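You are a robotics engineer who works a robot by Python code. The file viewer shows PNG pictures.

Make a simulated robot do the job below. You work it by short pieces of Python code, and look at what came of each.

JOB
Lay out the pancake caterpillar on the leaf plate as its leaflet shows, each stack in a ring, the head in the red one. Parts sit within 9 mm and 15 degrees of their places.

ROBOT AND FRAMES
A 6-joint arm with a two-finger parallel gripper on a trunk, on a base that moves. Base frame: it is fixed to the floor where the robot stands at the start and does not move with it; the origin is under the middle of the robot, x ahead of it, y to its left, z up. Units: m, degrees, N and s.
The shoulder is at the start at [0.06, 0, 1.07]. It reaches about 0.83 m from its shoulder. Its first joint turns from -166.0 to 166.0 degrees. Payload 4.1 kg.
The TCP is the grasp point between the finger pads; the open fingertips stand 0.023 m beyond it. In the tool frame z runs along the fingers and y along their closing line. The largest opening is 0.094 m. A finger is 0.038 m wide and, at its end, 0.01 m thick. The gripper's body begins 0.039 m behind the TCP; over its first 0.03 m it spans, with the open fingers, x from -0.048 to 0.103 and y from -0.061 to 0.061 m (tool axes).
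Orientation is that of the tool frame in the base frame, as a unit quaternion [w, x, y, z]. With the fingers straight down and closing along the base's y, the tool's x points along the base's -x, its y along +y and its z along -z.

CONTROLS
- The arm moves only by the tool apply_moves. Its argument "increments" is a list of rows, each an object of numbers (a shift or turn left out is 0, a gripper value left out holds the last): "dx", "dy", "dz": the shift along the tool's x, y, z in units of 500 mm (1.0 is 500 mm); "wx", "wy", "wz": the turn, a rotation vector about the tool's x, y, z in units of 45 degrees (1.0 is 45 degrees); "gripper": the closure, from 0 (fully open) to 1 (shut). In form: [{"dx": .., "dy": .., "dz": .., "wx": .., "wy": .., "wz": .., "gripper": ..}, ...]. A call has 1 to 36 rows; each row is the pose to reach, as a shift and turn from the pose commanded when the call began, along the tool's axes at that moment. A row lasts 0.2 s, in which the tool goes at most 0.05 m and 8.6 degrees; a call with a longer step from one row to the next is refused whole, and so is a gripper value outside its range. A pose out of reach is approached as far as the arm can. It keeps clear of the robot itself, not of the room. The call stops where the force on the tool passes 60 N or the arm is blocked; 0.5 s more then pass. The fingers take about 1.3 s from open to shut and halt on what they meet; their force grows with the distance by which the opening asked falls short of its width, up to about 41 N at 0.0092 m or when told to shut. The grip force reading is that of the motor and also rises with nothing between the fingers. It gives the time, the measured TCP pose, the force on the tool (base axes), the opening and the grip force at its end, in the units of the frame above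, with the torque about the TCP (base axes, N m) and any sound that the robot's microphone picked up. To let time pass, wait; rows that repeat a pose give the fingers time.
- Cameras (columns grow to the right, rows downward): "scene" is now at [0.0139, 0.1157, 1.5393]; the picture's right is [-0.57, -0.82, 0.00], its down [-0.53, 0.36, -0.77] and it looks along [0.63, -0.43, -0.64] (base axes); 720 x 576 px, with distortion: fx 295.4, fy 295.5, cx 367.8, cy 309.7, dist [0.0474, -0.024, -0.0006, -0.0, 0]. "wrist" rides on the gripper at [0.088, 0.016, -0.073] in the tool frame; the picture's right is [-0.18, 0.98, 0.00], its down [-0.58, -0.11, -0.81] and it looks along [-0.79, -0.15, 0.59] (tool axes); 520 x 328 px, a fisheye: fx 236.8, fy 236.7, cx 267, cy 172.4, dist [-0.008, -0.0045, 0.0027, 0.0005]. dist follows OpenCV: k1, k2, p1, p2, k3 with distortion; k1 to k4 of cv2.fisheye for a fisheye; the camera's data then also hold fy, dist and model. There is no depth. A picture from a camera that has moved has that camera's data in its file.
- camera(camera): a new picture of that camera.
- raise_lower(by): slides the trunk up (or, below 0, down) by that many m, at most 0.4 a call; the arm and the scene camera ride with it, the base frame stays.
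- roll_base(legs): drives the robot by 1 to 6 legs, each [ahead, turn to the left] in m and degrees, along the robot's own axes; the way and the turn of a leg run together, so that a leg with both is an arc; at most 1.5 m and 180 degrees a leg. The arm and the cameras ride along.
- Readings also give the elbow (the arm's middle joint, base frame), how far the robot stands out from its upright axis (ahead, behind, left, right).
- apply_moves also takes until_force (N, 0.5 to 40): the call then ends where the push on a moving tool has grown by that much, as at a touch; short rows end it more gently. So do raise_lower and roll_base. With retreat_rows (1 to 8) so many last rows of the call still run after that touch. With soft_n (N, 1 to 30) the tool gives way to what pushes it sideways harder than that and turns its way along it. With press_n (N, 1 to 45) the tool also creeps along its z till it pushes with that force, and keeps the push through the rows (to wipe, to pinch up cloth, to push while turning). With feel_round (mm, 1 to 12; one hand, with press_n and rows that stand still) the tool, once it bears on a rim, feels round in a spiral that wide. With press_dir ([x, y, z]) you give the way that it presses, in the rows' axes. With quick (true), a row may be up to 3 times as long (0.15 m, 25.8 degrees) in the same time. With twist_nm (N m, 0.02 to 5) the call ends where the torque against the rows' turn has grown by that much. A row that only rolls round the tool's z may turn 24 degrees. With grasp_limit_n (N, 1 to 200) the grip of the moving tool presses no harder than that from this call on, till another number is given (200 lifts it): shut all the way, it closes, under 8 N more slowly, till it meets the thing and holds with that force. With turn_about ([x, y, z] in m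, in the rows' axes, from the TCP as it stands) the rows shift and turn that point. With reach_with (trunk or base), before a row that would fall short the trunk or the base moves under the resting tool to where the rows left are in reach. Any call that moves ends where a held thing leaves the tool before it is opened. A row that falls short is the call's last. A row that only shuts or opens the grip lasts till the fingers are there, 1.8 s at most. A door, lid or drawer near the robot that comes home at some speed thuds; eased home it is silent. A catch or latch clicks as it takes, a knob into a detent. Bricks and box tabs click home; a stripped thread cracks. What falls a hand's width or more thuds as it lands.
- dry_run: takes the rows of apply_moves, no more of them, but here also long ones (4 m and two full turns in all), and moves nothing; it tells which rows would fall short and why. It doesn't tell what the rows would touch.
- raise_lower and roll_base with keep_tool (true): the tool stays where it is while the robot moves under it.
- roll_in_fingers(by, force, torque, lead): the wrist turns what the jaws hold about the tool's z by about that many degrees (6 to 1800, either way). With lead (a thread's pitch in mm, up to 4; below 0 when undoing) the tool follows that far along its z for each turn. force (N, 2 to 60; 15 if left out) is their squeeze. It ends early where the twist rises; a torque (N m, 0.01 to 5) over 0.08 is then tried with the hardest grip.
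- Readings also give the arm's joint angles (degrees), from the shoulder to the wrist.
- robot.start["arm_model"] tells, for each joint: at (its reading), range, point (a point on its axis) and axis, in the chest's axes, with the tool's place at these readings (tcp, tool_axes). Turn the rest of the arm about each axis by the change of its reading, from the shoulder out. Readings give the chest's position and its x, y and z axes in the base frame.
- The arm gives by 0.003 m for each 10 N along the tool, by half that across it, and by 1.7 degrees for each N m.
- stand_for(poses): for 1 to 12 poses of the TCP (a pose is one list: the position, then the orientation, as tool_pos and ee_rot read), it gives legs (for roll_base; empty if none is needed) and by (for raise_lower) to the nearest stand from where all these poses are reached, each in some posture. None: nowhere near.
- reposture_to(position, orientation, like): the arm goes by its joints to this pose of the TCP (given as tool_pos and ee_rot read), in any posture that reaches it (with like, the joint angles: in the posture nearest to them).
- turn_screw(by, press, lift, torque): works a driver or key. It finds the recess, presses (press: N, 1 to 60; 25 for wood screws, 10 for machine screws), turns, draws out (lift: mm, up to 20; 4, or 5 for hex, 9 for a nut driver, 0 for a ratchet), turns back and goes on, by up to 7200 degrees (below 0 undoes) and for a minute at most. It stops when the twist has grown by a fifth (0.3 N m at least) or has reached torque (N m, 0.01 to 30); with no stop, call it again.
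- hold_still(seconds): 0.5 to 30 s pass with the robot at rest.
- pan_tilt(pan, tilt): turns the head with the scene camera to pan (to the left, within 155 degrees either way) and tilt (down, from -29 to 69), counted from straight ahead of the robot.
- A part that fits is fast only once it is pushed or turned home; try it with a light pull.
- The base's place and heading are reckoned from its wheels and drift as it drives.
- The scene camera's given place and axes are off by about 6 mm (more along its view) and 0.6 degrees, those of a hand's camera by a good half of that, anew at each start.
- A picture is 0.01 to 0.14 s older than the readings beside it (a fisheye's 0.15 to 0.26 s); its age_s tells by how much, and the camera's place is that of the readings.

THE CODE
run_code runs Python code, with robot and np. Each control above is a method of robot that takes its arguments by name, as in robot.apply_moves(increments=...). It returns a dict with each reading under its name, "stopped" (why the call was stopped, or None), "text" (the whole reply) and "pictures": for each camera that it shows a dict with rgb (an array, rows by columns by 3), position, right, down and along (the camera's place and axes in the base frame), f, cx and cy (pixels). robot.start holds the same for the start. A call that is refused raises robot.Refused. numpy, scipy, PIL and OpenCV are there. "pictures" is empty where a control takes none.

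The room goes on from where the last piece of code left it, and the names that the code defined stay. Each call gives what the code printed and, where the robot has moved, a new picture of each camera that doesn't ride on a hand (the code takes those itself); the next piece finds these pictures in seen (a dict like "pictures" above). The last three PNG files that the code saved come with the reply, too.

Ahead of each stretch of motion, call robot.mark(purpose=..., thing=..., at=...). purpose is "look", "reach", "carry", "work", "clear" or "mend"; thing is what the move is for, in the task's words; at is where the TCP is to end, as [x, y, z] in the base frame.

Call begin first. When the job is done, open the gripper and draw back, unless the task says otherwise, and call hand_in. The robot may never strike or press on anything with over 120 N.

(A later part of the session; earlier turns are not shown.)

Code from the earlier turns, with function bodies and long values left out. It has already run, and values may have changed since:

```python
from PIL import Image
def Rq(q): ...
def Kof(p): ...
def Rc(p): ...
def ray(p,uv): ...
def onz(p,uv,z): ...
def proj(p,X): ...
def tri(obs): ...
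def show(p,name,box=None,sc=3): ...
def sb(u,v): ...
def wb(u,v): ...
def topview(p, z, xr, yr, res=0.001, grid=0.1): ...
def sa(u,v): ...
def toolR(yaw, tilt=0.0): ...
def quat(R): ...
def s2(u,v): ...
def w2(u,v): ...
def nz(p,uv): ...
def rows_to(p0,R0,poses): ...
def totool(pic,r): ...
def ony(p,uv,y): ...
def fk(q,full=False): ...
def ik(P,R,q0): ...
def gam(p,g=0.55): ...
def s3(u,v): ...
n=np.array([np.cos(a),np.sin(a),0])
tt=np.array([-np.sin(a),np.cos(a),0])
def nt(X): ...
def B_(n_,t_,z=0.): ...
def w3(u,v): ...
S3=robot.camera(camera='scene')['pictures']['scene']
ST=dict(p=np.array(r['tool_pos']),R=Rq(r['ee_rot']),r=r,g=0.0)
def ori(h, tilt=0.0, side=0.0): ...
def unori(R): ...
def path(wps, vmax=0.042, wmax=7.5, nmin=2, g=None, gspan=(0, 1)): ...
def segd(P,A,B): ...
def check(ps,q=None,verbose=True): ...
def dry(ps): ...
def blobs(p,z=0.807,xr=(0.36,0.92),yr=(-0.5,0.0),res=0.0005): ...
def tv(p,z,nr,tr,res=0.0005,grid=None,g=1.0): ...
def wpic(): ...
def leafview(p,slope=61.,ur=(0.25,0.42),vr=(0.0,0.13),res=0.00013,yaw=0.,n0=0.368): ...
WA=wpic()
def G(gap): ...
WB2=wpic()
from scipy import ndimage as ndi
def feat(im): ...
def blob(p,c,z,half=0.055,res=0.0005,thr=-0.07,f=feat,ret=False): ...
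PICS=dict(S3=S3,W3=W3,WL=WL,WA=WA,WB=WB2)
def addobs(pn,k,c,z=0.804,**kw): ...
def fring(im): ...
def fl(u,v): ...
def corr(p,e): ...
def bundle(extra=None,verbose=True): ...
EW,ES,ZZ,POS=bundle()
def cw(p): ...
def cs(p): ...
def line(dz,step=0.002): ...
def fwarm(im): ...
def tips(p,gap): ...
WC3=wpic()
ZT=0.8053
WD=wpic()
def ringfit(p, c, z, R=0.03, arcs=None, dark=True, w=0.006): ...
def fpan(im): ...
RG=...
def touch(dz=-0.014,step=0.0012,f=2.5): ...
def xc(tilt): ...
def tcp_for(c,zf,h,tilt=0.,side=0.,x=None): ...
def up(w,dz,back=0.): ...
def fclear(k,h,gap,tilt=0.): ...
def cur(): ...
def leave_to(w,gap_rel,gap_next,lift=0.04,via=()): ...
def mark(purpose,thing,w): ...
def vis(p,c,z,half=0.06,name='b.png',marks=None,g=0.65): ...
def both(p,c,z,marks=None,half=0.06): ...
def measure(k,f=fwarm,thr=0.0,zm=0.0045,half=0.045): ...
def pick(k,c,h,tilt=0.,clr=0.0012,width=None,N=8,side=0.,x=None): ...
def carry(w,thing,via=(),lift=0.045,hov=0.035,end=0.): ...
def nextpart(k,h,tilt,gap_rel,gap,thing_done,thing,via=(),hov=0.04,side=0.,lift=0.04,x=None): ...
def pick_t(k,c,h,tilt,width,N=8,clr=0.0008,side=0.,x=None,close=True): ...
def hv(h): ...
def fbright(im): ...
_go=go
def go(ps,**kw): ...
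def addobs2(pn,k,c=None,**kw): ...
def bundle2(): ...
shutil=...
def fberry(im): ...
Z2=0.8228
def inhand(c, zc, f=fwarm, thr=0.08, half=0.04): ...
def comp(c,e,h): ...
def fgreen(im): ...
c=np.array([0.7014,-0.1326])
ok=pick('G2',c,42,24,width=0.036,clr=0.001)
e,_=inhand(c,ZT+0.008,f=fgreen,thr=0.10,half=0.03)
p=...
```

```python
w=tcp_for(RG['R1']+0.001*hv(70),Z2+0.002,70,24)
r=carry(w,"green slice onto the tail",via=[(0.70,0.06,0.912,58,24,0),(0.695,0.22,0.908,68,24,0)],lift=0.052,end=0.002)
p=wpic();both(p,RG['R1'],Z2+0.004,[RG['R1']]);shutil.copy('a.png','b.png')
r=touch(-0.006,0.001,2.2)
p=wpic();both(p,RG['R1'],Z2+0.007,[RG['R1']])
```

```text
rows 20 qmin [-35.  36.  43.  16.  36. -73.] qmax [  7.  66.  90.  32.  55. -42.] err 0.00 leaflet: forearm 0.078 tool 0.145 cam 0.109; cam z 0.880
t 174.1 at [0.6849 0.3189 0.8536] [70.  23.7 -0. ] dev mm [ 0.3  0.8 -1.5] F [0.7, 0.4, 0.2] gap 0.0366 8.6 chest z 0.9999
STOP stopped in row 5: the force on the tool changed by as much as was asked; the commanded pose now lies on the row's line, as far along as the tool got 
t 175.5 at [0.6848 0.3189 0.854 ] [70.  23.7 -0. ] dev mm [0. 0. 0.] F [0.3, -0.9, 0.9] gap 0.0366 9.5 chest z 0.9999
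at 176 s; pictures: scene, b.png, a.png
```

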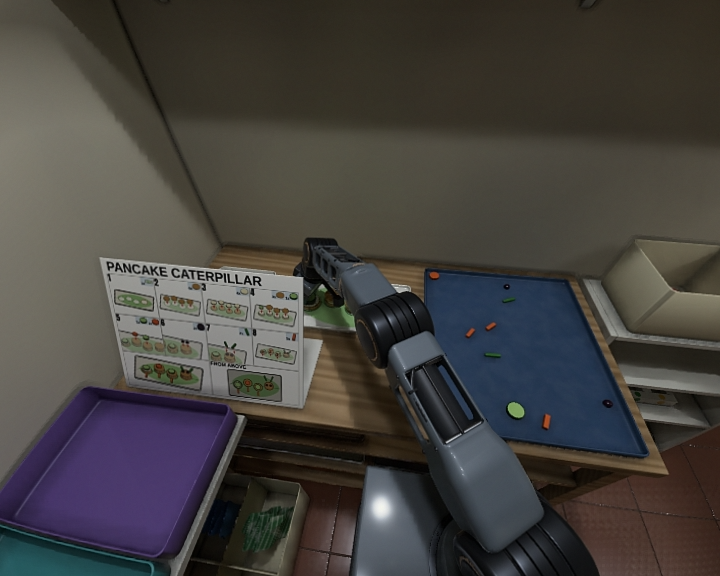

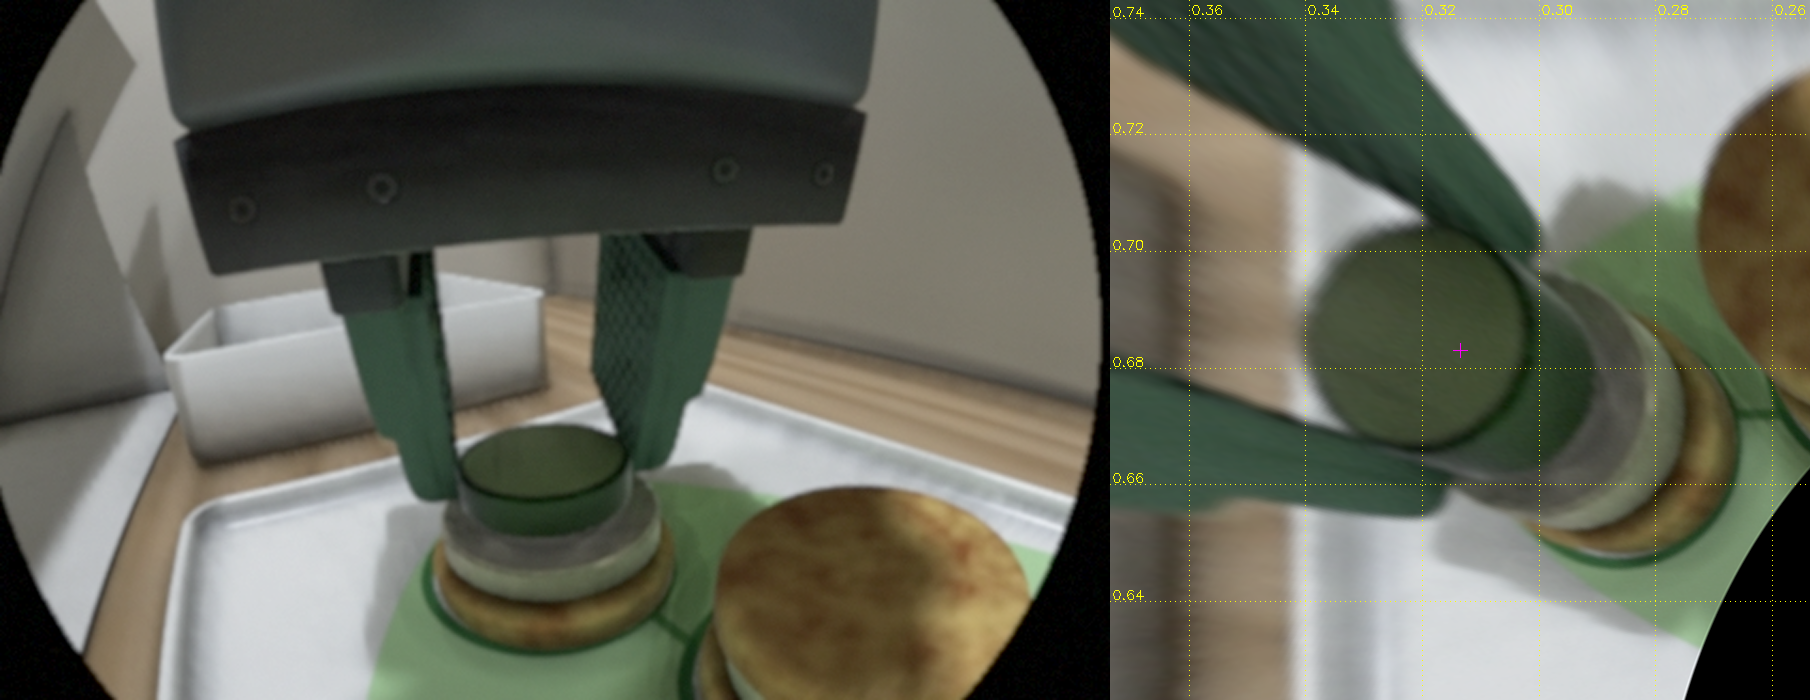

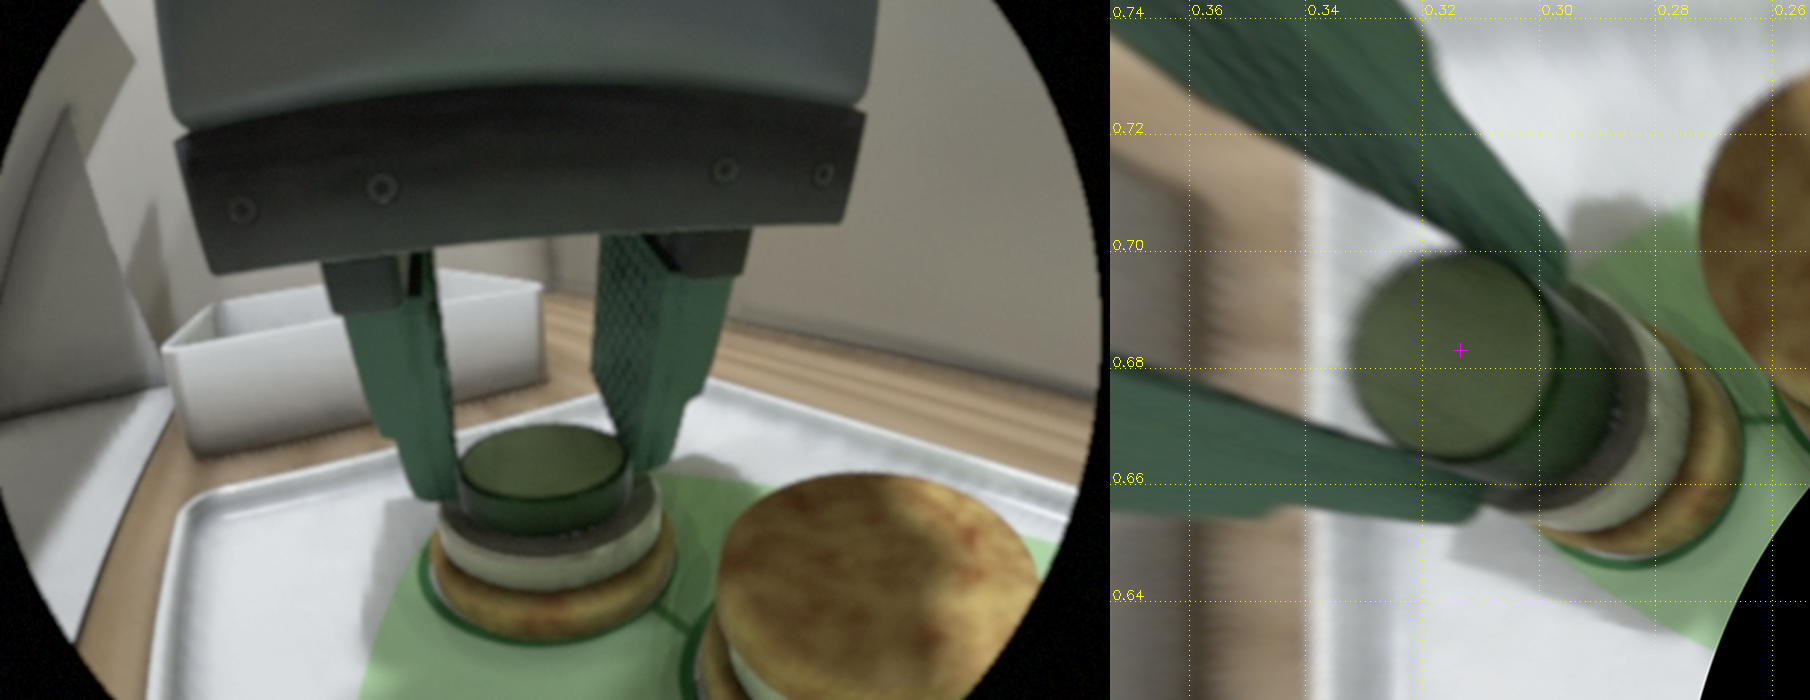

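```python
ST['p'][2]=0.8527
r=nextpart('G1',38,0,0.050,0.052,"green slice on the tail","green slice",via=[(0.675,0.19,0.905,68,21,0),(0.56,-0.04,0.90,52,7,0)],lift=0.042)
p,o=measure('G1',f=feat,thr=-0.07,zm=0.004,half=0.035)
```

```text
rows 19 qmin [-35.   8.  42.  -0.  35. -60.] qmax [ 21.  66. 137.  19.  56. -42.] err 0.00 leaflet: forearm 0.078 tool 0.145 cam 0.108; cam z 0.885
t 176.3 at [0.6848 0.319  0.8538] [70.  23.7 -0. ] dev mm [-0.   0.6  1.1] F [-0.9, -0.3, 0.1] gap 0.0492 0.1 chest z 0.9999
t 180.3 at [ 0.4258 -0.2244  0.8697] [38.1  0.2  0.1] dev mm [-0.9 -1.3  0.2] F [-0.1, -0.3, 0.8] gap 0.0516 0.0 chest z 0.9999
G1 [ 0.4264 -0.2247] shift mm [-0.3 -1.6] size [0.043  0.0392] ang 13.4 False
at 180 s; pictures: scene, a.png
```

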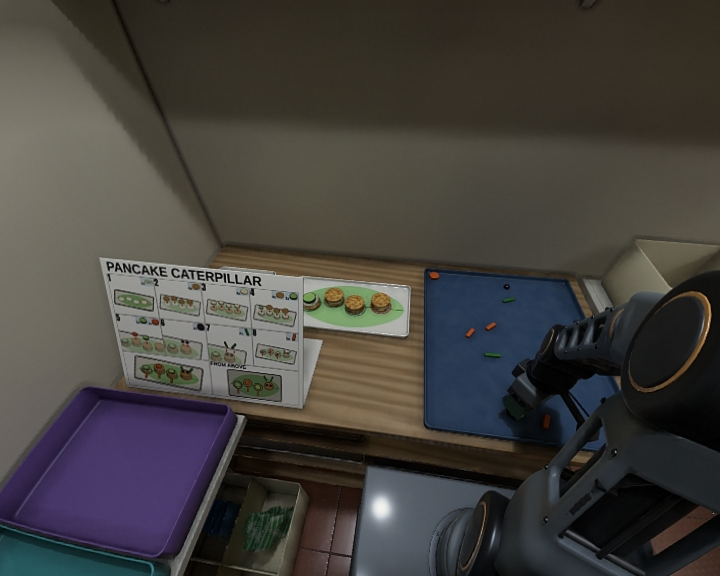

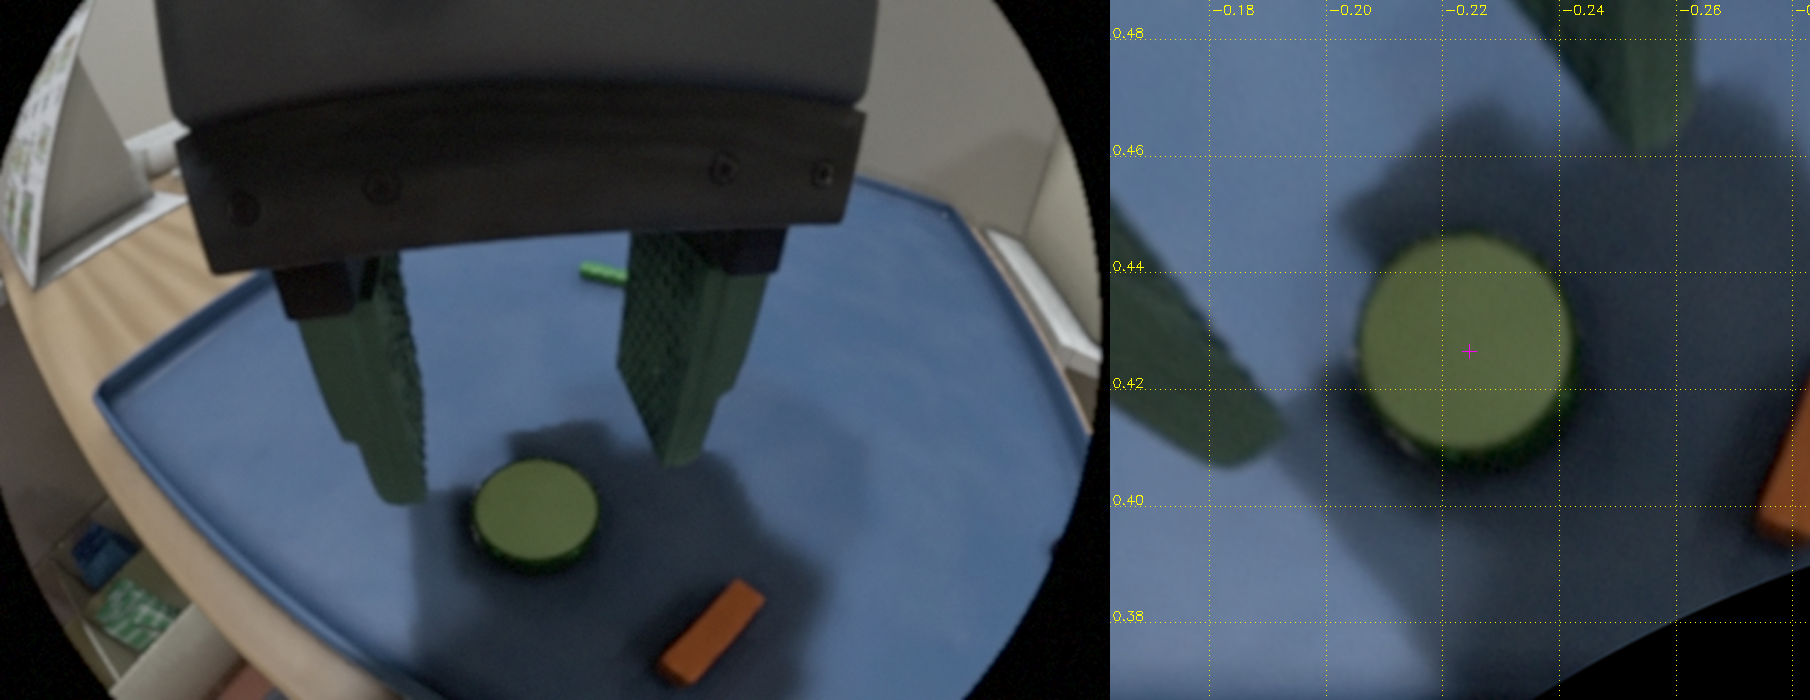

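```python
PICS['WG1']=p
Z3=Z2+0.0103
c=np.array([0.4266,-0.2243])
ok=pick('G1',c,38,width=0.0366,clr=0.001)
if ok:
    w=tcp_for(RG['R3']+np.array([0,0.0003]),Z3+0.0017,75)
    r=carry(w,"green slice onto the third stack",via=[(0.57,-0.02,0.908,58,0,0)],lift=0.05,hov=0.03)
    p=wpic();both(p,RG['R3'],Z3+0.007,[RG['R3']])
```

```text
t 183.3 at [ 0.4268 -0.2253  0.8296] [38.1  0.1  0.1] dev mm [ 0.2 -1.   0.3] F [0.9, -0.4, -0.6] gap 0.0364 8.6 chest z 0.9999
rows 19 qmin [-29.   6.  52.  -0.  29. -60.] qmax [ 22.  59. 138.  -0.  71. -45.] err 0.00 leaflet: forearm 0.138 tool 0.152 cam 0.205; cam z 0.918
t 187.4 at [0.6836 0.1797 0.8578] [75.1 -0.1 -0.1] dev mm [-0.4  0.9  0. ] F [-0.5, -0.4, 1.0] gap 0.0364 8.7 chest z 0.9999
at 187 s; pictures: scene, a.png
```

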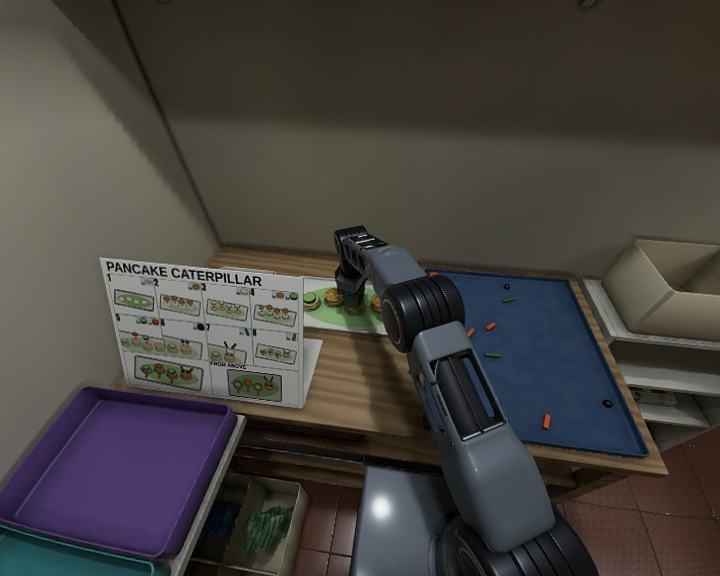

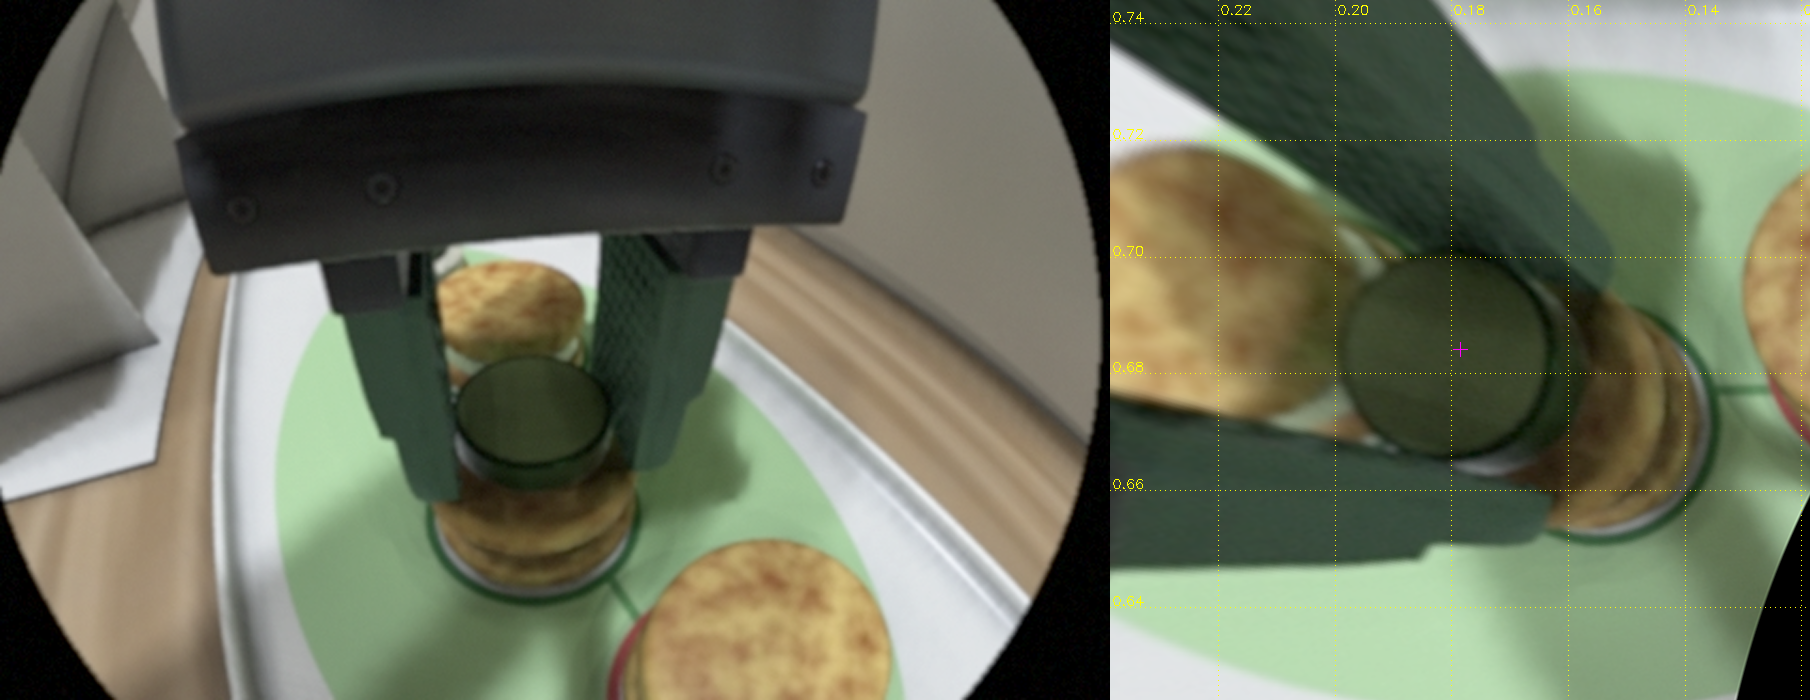

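```python
w=tcp_for(POS['T'],ZT+0.001,45,38);check([(B_(*x[:3]),ori(*x[3:])) for x in (up(w,0.05),w)])
w=tcp_for(RG['R2'],Z3+0.001,70,38);check([(B_(*x[:3]),ori(*x[3:])) for x in (up(w,0.04),w)])
r=nextpart('T',45,38,0.049,0.037,"green slice on the third stack","red slice",via=[(0.775,0.05,0.90,58,22,0)],hov=0.024,lift=0.03)
p,o=measure('T',f=fwarm,thr=0.1,zm=0.004,half=0.035)
PICS['WT1']=p
```

```text
rows 2 qmin [  1.  65.  44.  36.  46. -69.] qmax [  1.  70.  44.  39.  49. -65.] err 0.00 leaflet: forearm 0.367 tool 0.418 cam 0.421; cam z 0.839
rows 2 qmin [-26.  51.  67.  41.  37. -76.] qmax [-26.  54.  68.  45.  41. -71.] err 0.00 leaflet: forearm 0.160 tool 0.158 cam 0.154; cam z 0.867
rows 11 qmin [-29.  54.  44.  -0.  47. -67.] qmax [  1.  67.  57.  38.  70. -47.] err 0.00 leaflet: forearm 0.137 tool 0.152 cam 0.205; cam z 0.863
t 188.2 at [0.6837 0.1799 0.8579] [75.1 -0.1 -0.1] dev mm [-0.2  0.8  0.1] F [0.4, 1.0, 0.0] gap 0.0487 0.1 chest z 0.9999
t 190.7 at [ 0.853  -0.0506  0.8623] [45.4 37.9 -0.3] dev mm [1.2 2.  2.6] F [-0.7, 0.2, -0.3] gap 0.0367 0.1 chest z 1.0
T [ 0.8536 -0.05  ] shift mm [-0.2  0.7] size [0.0488 0.0337] ang 36.7 False
at 191 s; pictures: scene, a.png
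```

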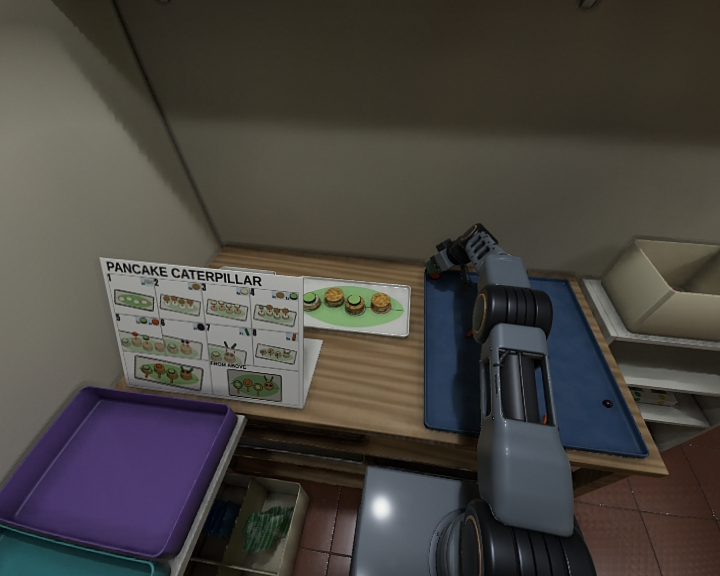

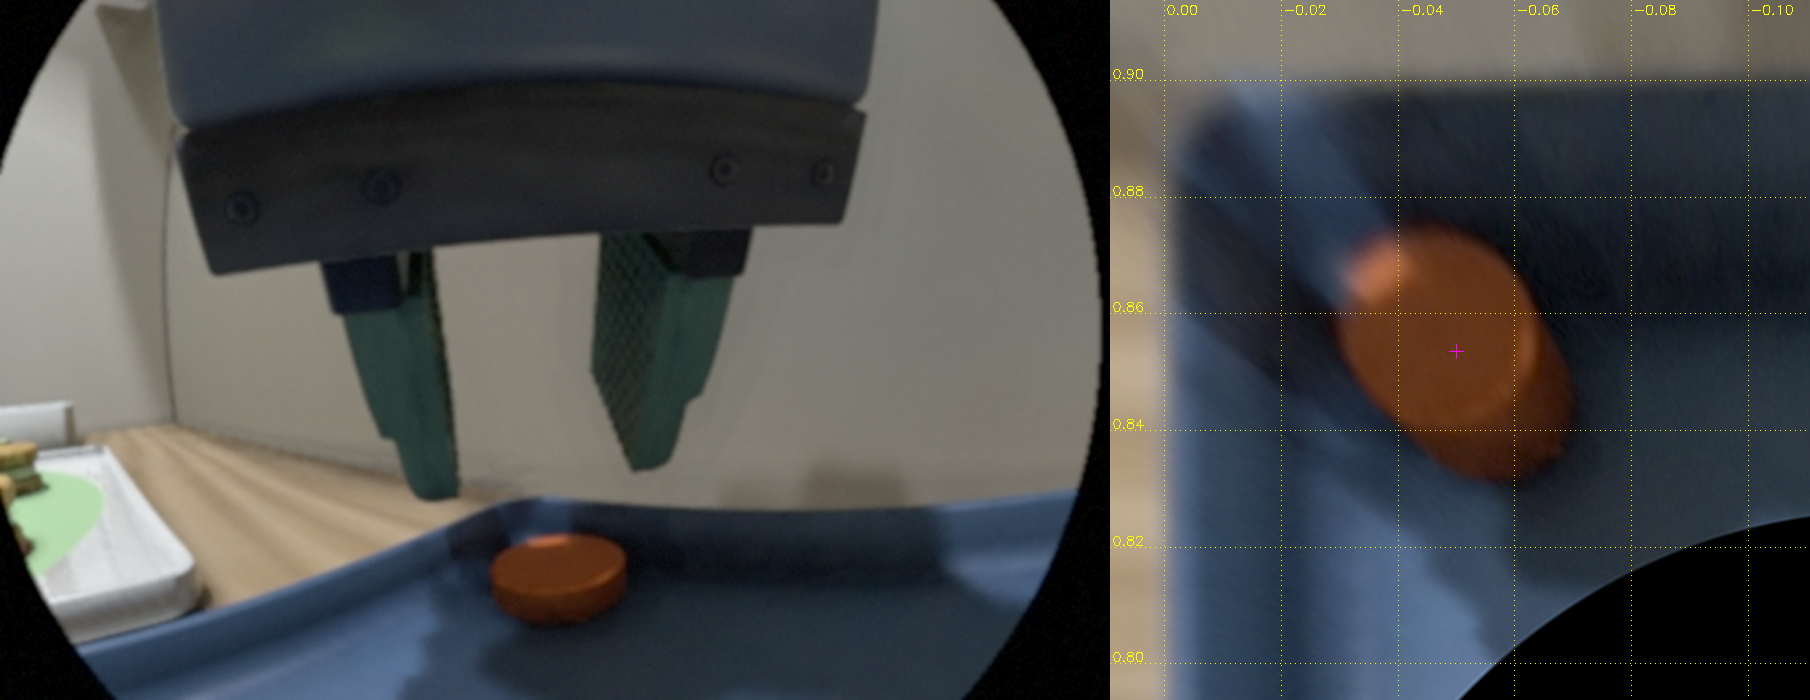

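```python
def edge_t(p,nn,tr,z=ZT):
    ts=np.linspace(tr[0],tr[1],241);out=[]
    for n_ in nn:
        uv=proj(p,np.array([B_(n_,t_,z) for t_ in ts]));g=p['rgb'].astype(float)
        v=ndi.map_coordinates(g[...,0],[uv[:,1],uv[:,0]],order=1)-ndi.map_coordinates(g[...,2],[uv[:,1],uv[:,0]],order=1)
        v=ndi.gaussian_filter1d(v,4);out.append(ts[np.argmax(np.gradient(v))])
    return np.median(out),np.std(out)
A=[];b=[]
for nm,p_,nn in (('S3',cs(S3),np.linspace(0.6,0.82,12)),('WC3',cw(WC3),np.linspace(0.68,0.72,8)),('WT1',cw(PICS['WT1']),np.linspace(0.80,0.84,8)),('WB',cw(WB2),np.linspace(0.62,0.7,8)),('WG2',cw(PICS['WG2']),np.linspace(0.68,0.72,8)),('WA',cw(WA),np.linspace(0.5,0.6,8)),('WW4',cw(PICS['WW4']),np.linspace(0.76,0.84,8))):
    te,sd=edge_t(p_,nn,(-0.04,0.02));cp=nt(p_['position'])[0];k=(te-cp[1])/(cp[2]-ZT);print(nm,round(te,4),round(sd,4),cp,round(k,2))
    if sd<0.002: A.append([1,k]);b.append(te)
print('outer t, height',np.linalg.lstsq(np.array(A),np.array(b),rcond=None)[0])
Image.fromarray(np.hstack([tv(cw(WA),ZT+0.011,(0.48,0.60),(-0.07,0.01),0.00016,0.01,0.7),tv(cw(WB2),ZT+0.011,(0.58,0.70),(-0.07,0.01),0.00016,0.01,0.7),tv(cw(WD),ZT+0.011,(0.68,0.80),(-0.07,0.01),0.00016,0.01,0.7)])).save('b.png')
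```

```text
S3 -0.0214 0.0007 [0.1103 0.0653 1.4491] -0.13
WC3 -0.0019 0.0006 [ 0.5924 -0.1533  0.8944] 1.7
WT1 0.0088 0.0002 [ 0.7669 -0.1169  0.8627] 2.19
WB -0.0093 0.0002 [ 0.5004 -0.1555  0.94  ] 1.09
WG2 0.0067 0.0004 [ 0.618  -0.1881  0.8961] 2.15
WA -0.0236 0.0004 [ 0.402  -0.0107  1.0155] -0.06
WW4 0.002 0.0001 [ 0.7191 -0.1601  0.9128] 1.51
outer t, height [-0.0215  0.0133]
at 191 s; pictures: b.png
```

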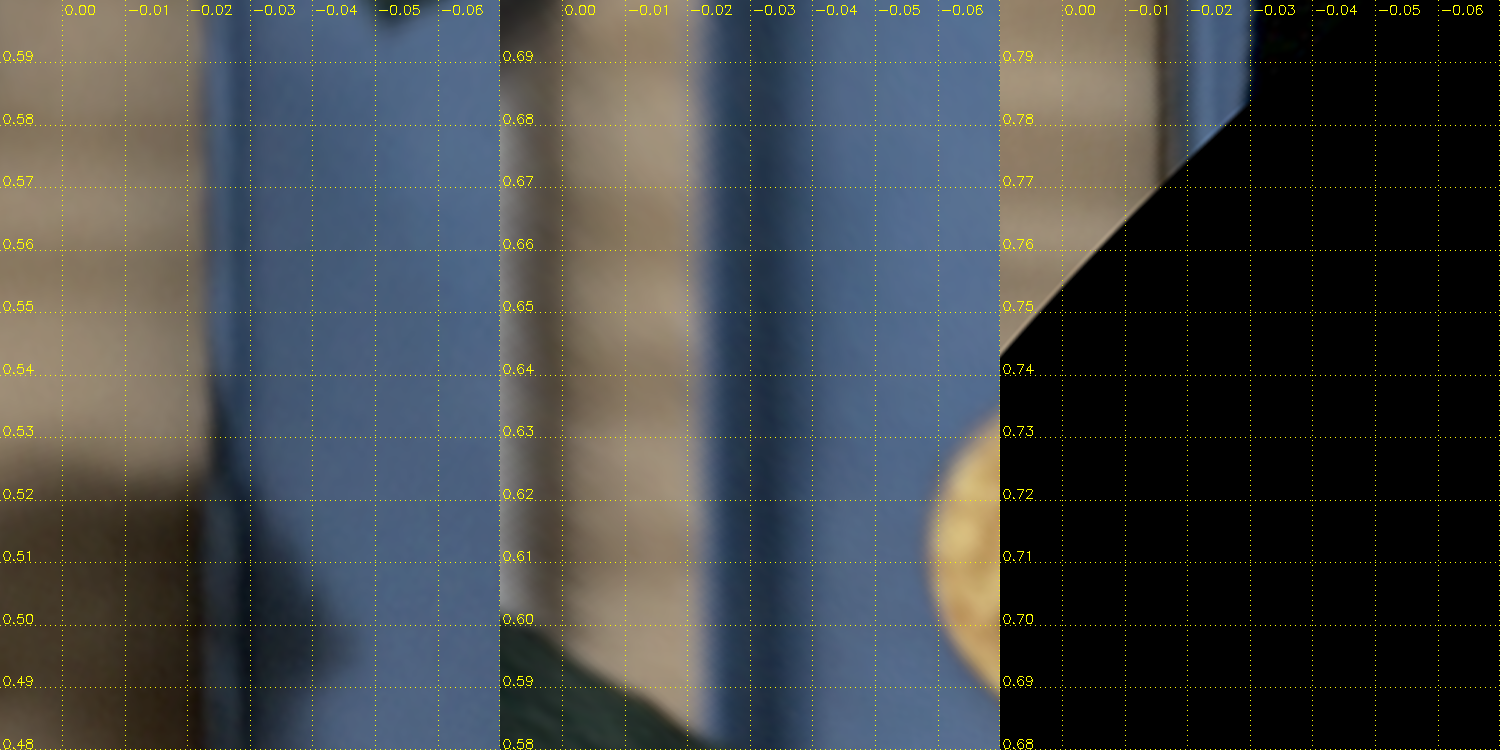

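```python
c=np.array([0.8529,-0.0512])
w=tcp_for(c,ZT+0.008,45,38,x=0.018)
mark("reach","red slice",w)
ps=path([up(w,0.004)],vmax=0.008)
r=go([(P,R,G(0.008)) for P,R,_ in ps])
p=wpic();both(p,c,ZT+0.008,[c]);shutil.copy('a.png','b.png')
r=touch(-0.009,0.001,2.2);print('top at',r['tool_pos'][2]-w[2]+0.008)
p=wpic();both(p,c,ZT+0.008,[c])
```

```text
t 192.0 at [ 0.8524 -0.0512  0.846 ] [44.9 37.9 -0.3] dev mm [-0.6 -0.1 -0.5] F [-0.4, 0.2, -0.3] gap 0.0239 0.0 chest z 0.9999
STOP stopped in row 6: the force on the tool changed by as much as was asked; the commanded pose now lies on the row's line, as far along as the tool got 
t 194.4 at [ 0.8521 -0.0511  0.8434] [44.9 37.9 -0.3] dev mm [0. 0. 0.] F [-0.6, 0.3, 0.5] gap 0.0073 0.1 chest z 0.9999
top at 0.008893846111183594
at 194 s; pictures: scene, b.png, a.png
```

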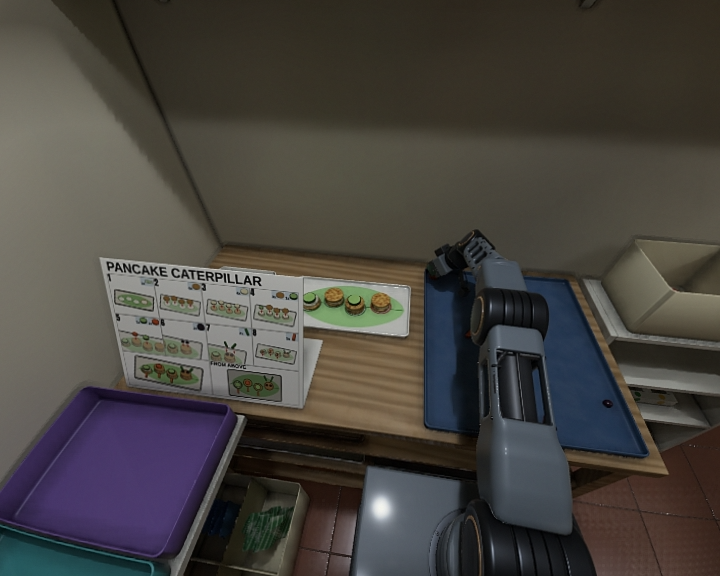

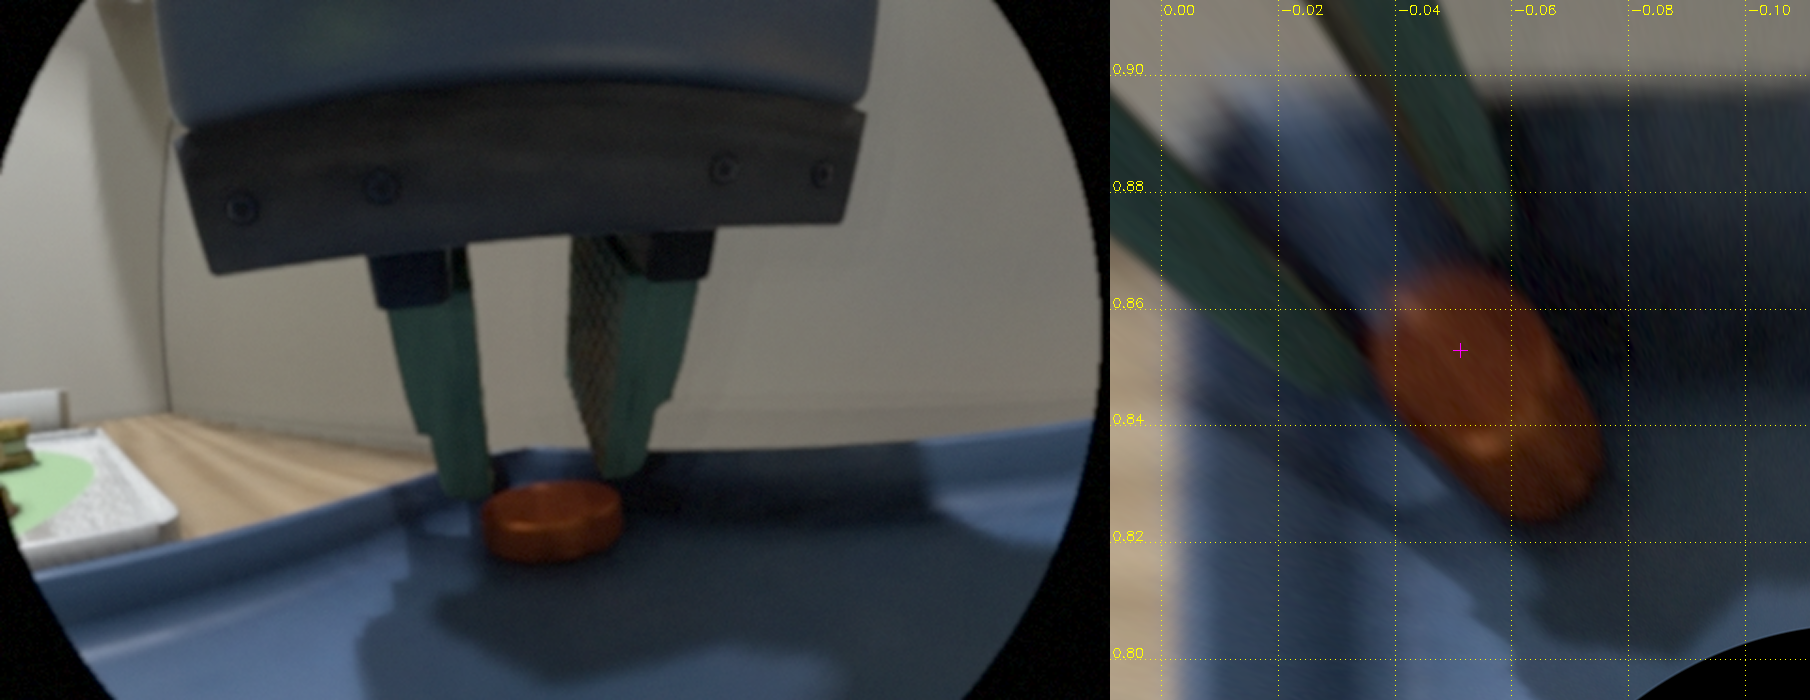

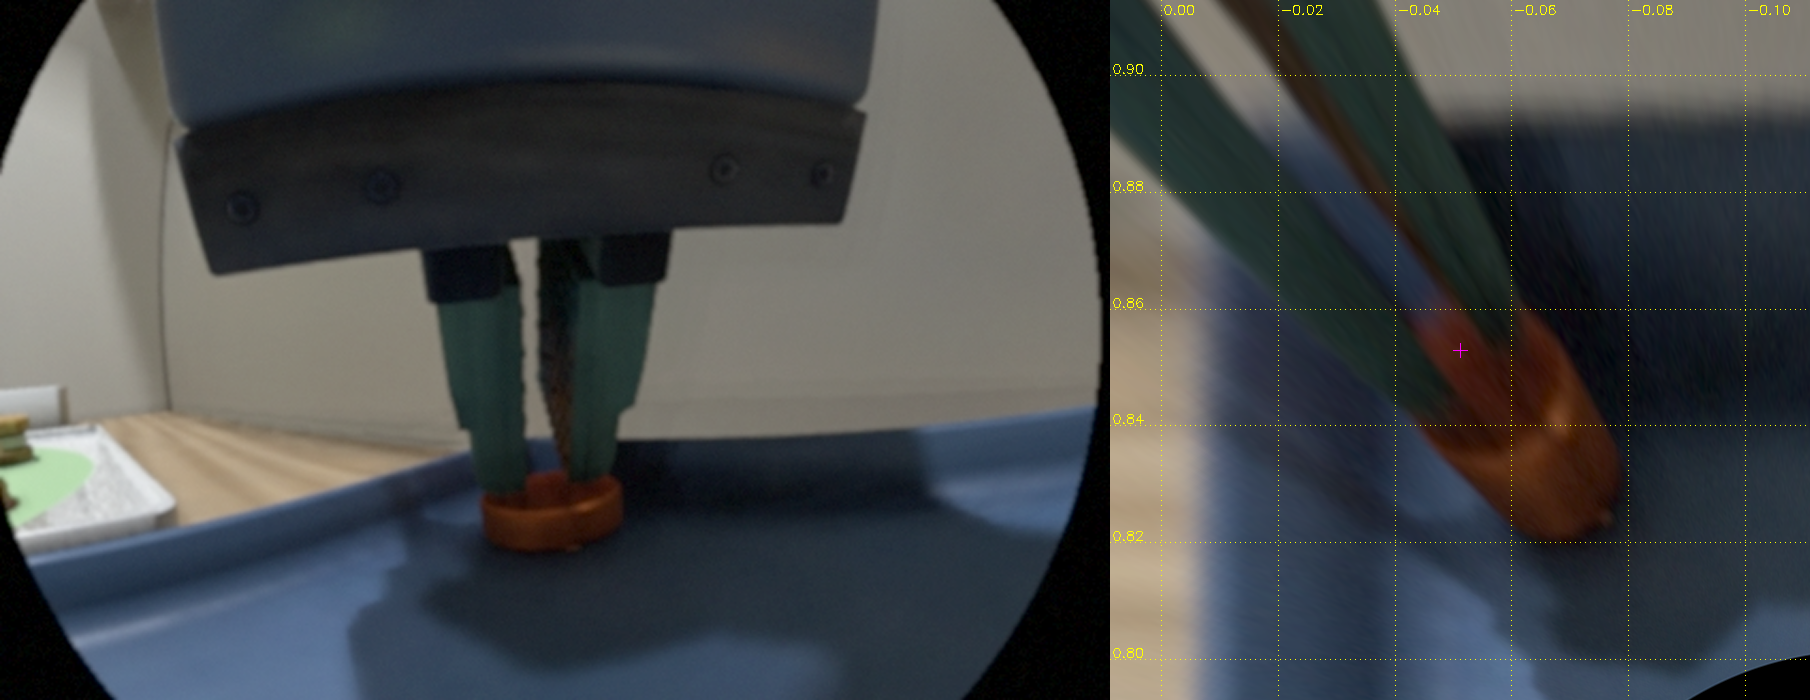

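```python
d=-(n+tt)/np.sqrt(2)*0.032
P=ST['p'].copy();R=ST['R'].copy()
robot.mark(purpose="work",thing="red slice, slid out of the tray's corner",at=[float(v) for v in P+d])
rows=[(P,R,None)]+[(P+d*s_,R,None) for s_ in (0.04,0.12,0.25,0.4,0.55,0.7,0.85,0.95,1.0)]
r=_go(rows,press_n=3,press_dir=[float(v) for v in R.T@np.array([0,0,-1.])])
print(r['text'])
p=wpic();both(p,c-0.0226,ZT+0.007,[c-0.0226])
```

```text
t 196.8 at [ 0.8295 -0.0753  0.8437] [44.8 38.  -0.4] dev mm [-0.6 -1.5  0.3] F [0.2, 0.9, 3.0] gap 0.0073 0.6 chest z 0.9999
time: 196.8
tool_pos: [0.7586, -0.3439, 0.8437]
ee_rot: [0.318, -0.211, 0.922, 0.069]
wrist_force: [0.2, 0.9, 3.0]
moment: [0.02, 0.0, 0.01]
finger_gap: 0.0073
grasp_force: 0.6
joint angles: [3.6, 62.7, 0.0, 55.6, 42.6, 42.6, -76.0]
elbow: [0.3705, -0.2693, 1.1085]
joints allow a turn about the tool's z of: [240.0, -90.0]
trunk travel left (down, up): [-0.43, 0.16]
robot x, y, heading: [0.0443, -0.1345, -19.6]
stands out: [0.776, 0.263, 0.288, 0.268]
chest position: [0.0441, -0.1337, 0.9999]
chest axes: [[0.9433, -0.3319, 0.0002], [0.3319, 0.9433, -0.0001], [-0.0002, 0.0002, 1.0]]
head pan, tilt: [8.0, 48.0]
at 197 s; pictures: scene, a.png
```

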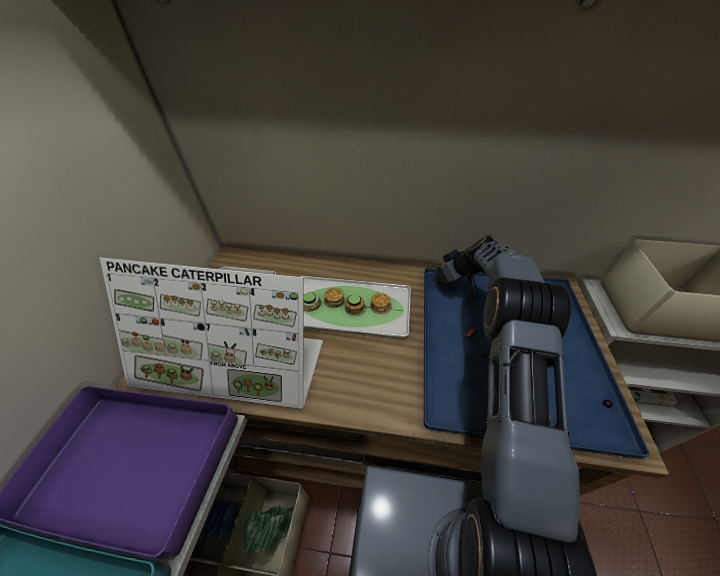

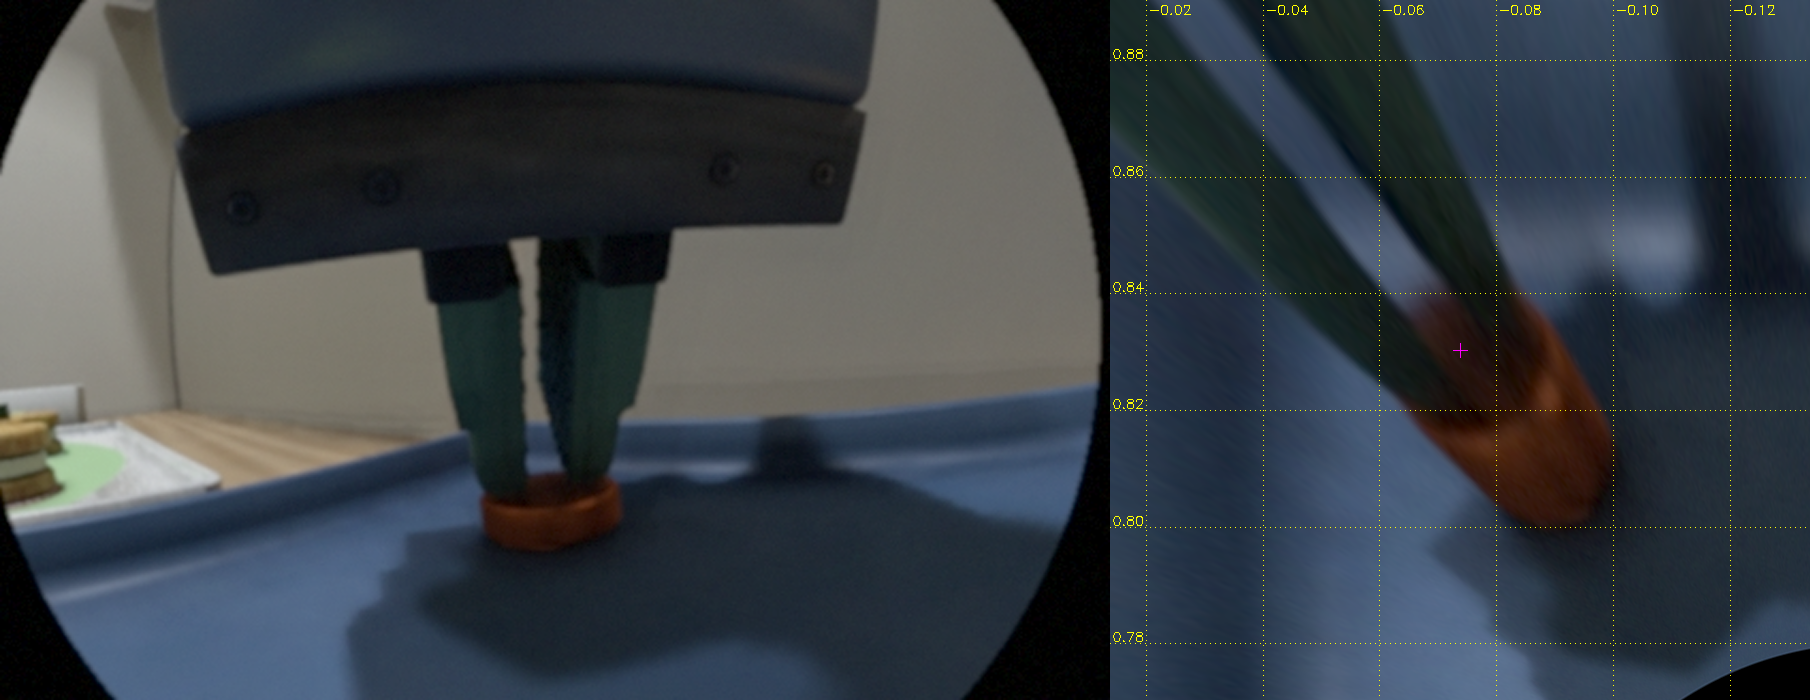

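```python
ST['p'][2]=0.8427
POS['T']=np.array([0.8303,-0.0738])
w=tcp_for(POS['T'],ZT+0.001,45,28)
mark("reach","red slice",w)
ps=path([up(cur(),0.005),up(w,0.018)],vmax=0.008,wmax=3.5)
ps=[(P,R,None if i<1 else G(0.044)) for i,(P,R,_) in enumerate(ps)]
check(ps);r=go(ps+[ps[-1]])
p,o=measure('T',f=fwarm,thr=0.1,zm=0.004,half=0.035)
```

```text
rows 6 qmin [  2.  63.  45.  26.  43. -76.] qmax [  3.  66.  55.  42.  52. -60.] err 0.00 leaflet: forearm 0.369 tool 0.420 cam 0.431; cam z 0.849
t 198.4 at [ 0.8317 -0.0731  0.8532] [45.1 28.  -0.3] dev mm [ 0.  -0.8  0.1] F [-0.7, 0.3, 0.5] gap 0.0444 0.1 chest z 0.9999
T [ 0.83   -0.0735] shift mm [-0.3  0.3] size [0.0423 0.0331] ang 34.5 False
at 198 s; pictures: scene, a.png
```

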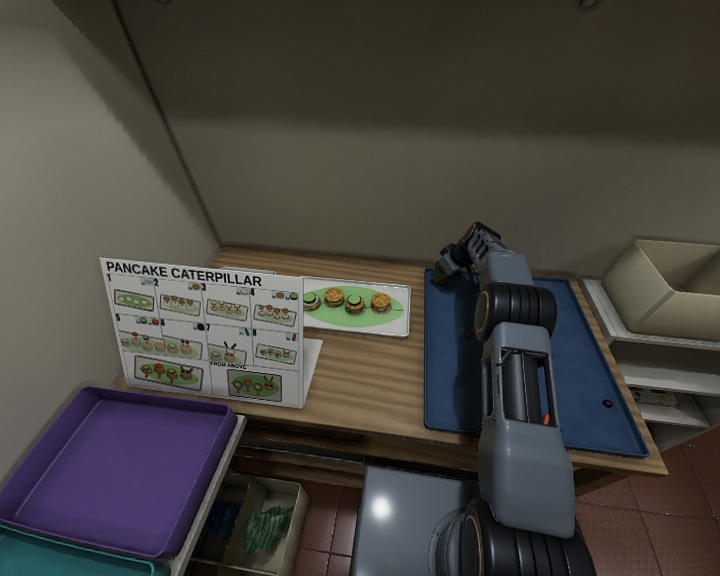

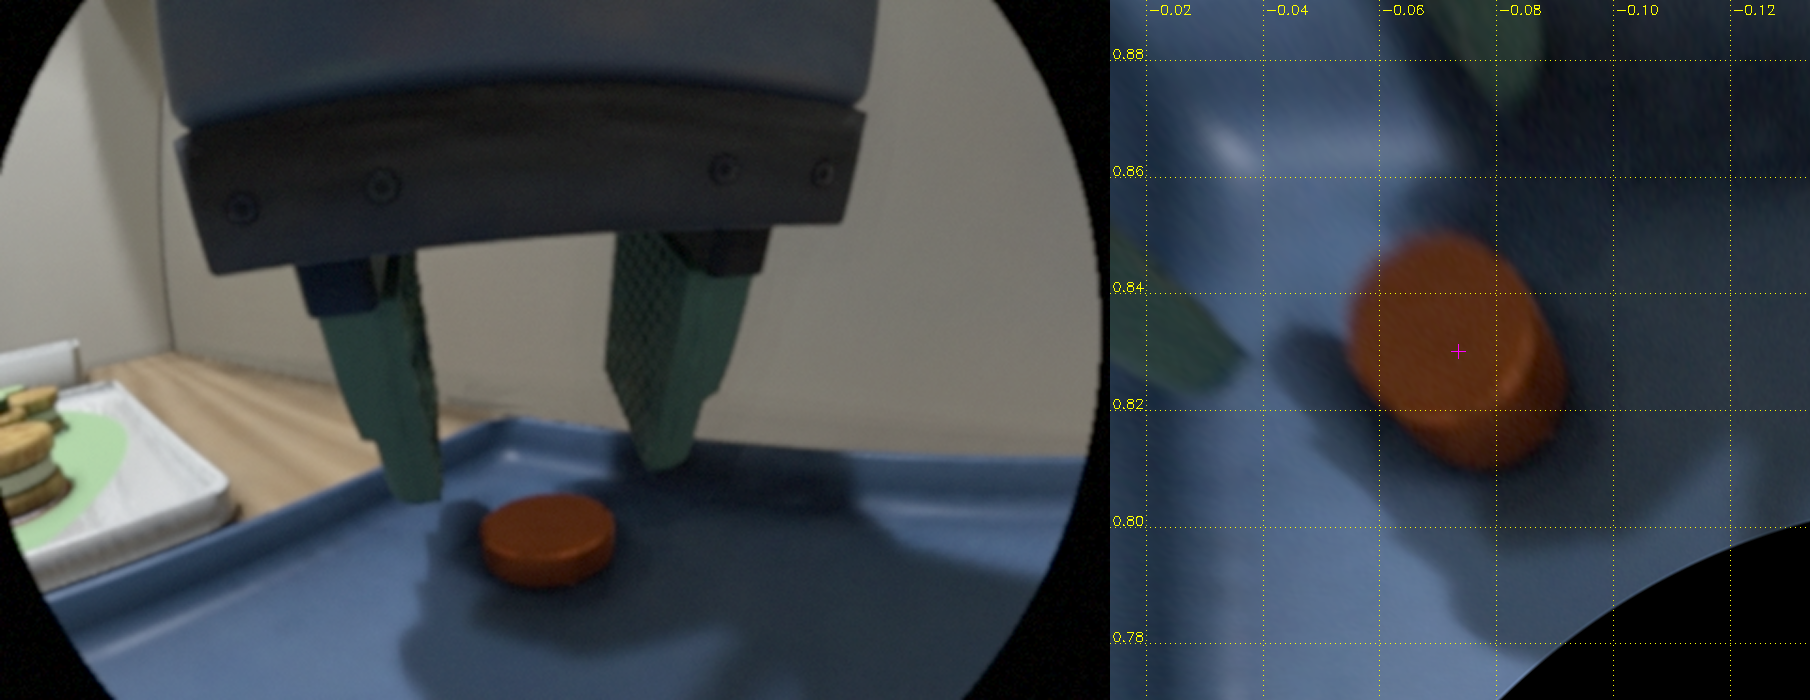

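```python
c=np.array([0.8301,-0.0735])
ok=pick('T',c,45,28,width=0.031,clr=0.0007)
e,_=inhand(c,ZT+0.004,thr=0.12,half=0.035)
if ok and np.abs(e).max()<0.005:
    w=tcp_for(comp(RG['R2'],e*[0.5,0],66),Z3+0.0016,66,28)
    r=carry(w,"red slice onto the second stack",via=[(0.765,0.10,0.91,57,28,0)],lift=0.052,hov=0.03)
    p=wpic();both(p,RG['R2'],Z3+0.004,[RG['R2']])
```

```text
t 201.1 at [ 0.8331 -0.0731  0.8344] [45.  28.1 -0.3] dev mm [ 1.6 -1.  -0.4] F [-0.4, -0.4, 0.1] gap 0.0286 8.4 chest z 0.9999
in hand mm [-0.9  1.2] size [0.0456 0.0303] ang 38.1
rows 16 qmin [-28.  51.  44.  23.  43. -60.] qmax [  2.  66.  62.  26.  54. -51.] err 0.00 leaflet: forearm 0.138 tool 0.160 cam 0.152; cam z 0.872
t 204.7 at [0.7059 0.2485 0.8627] [66.  28.  -0.3] dev mm [-0.5  0.8 -0.8] F [-0.9, 0.5, -1.0] gap 0.0282 7.7 chest z 1.0
at 205 s; pictures: scene, b.png, a.png
```

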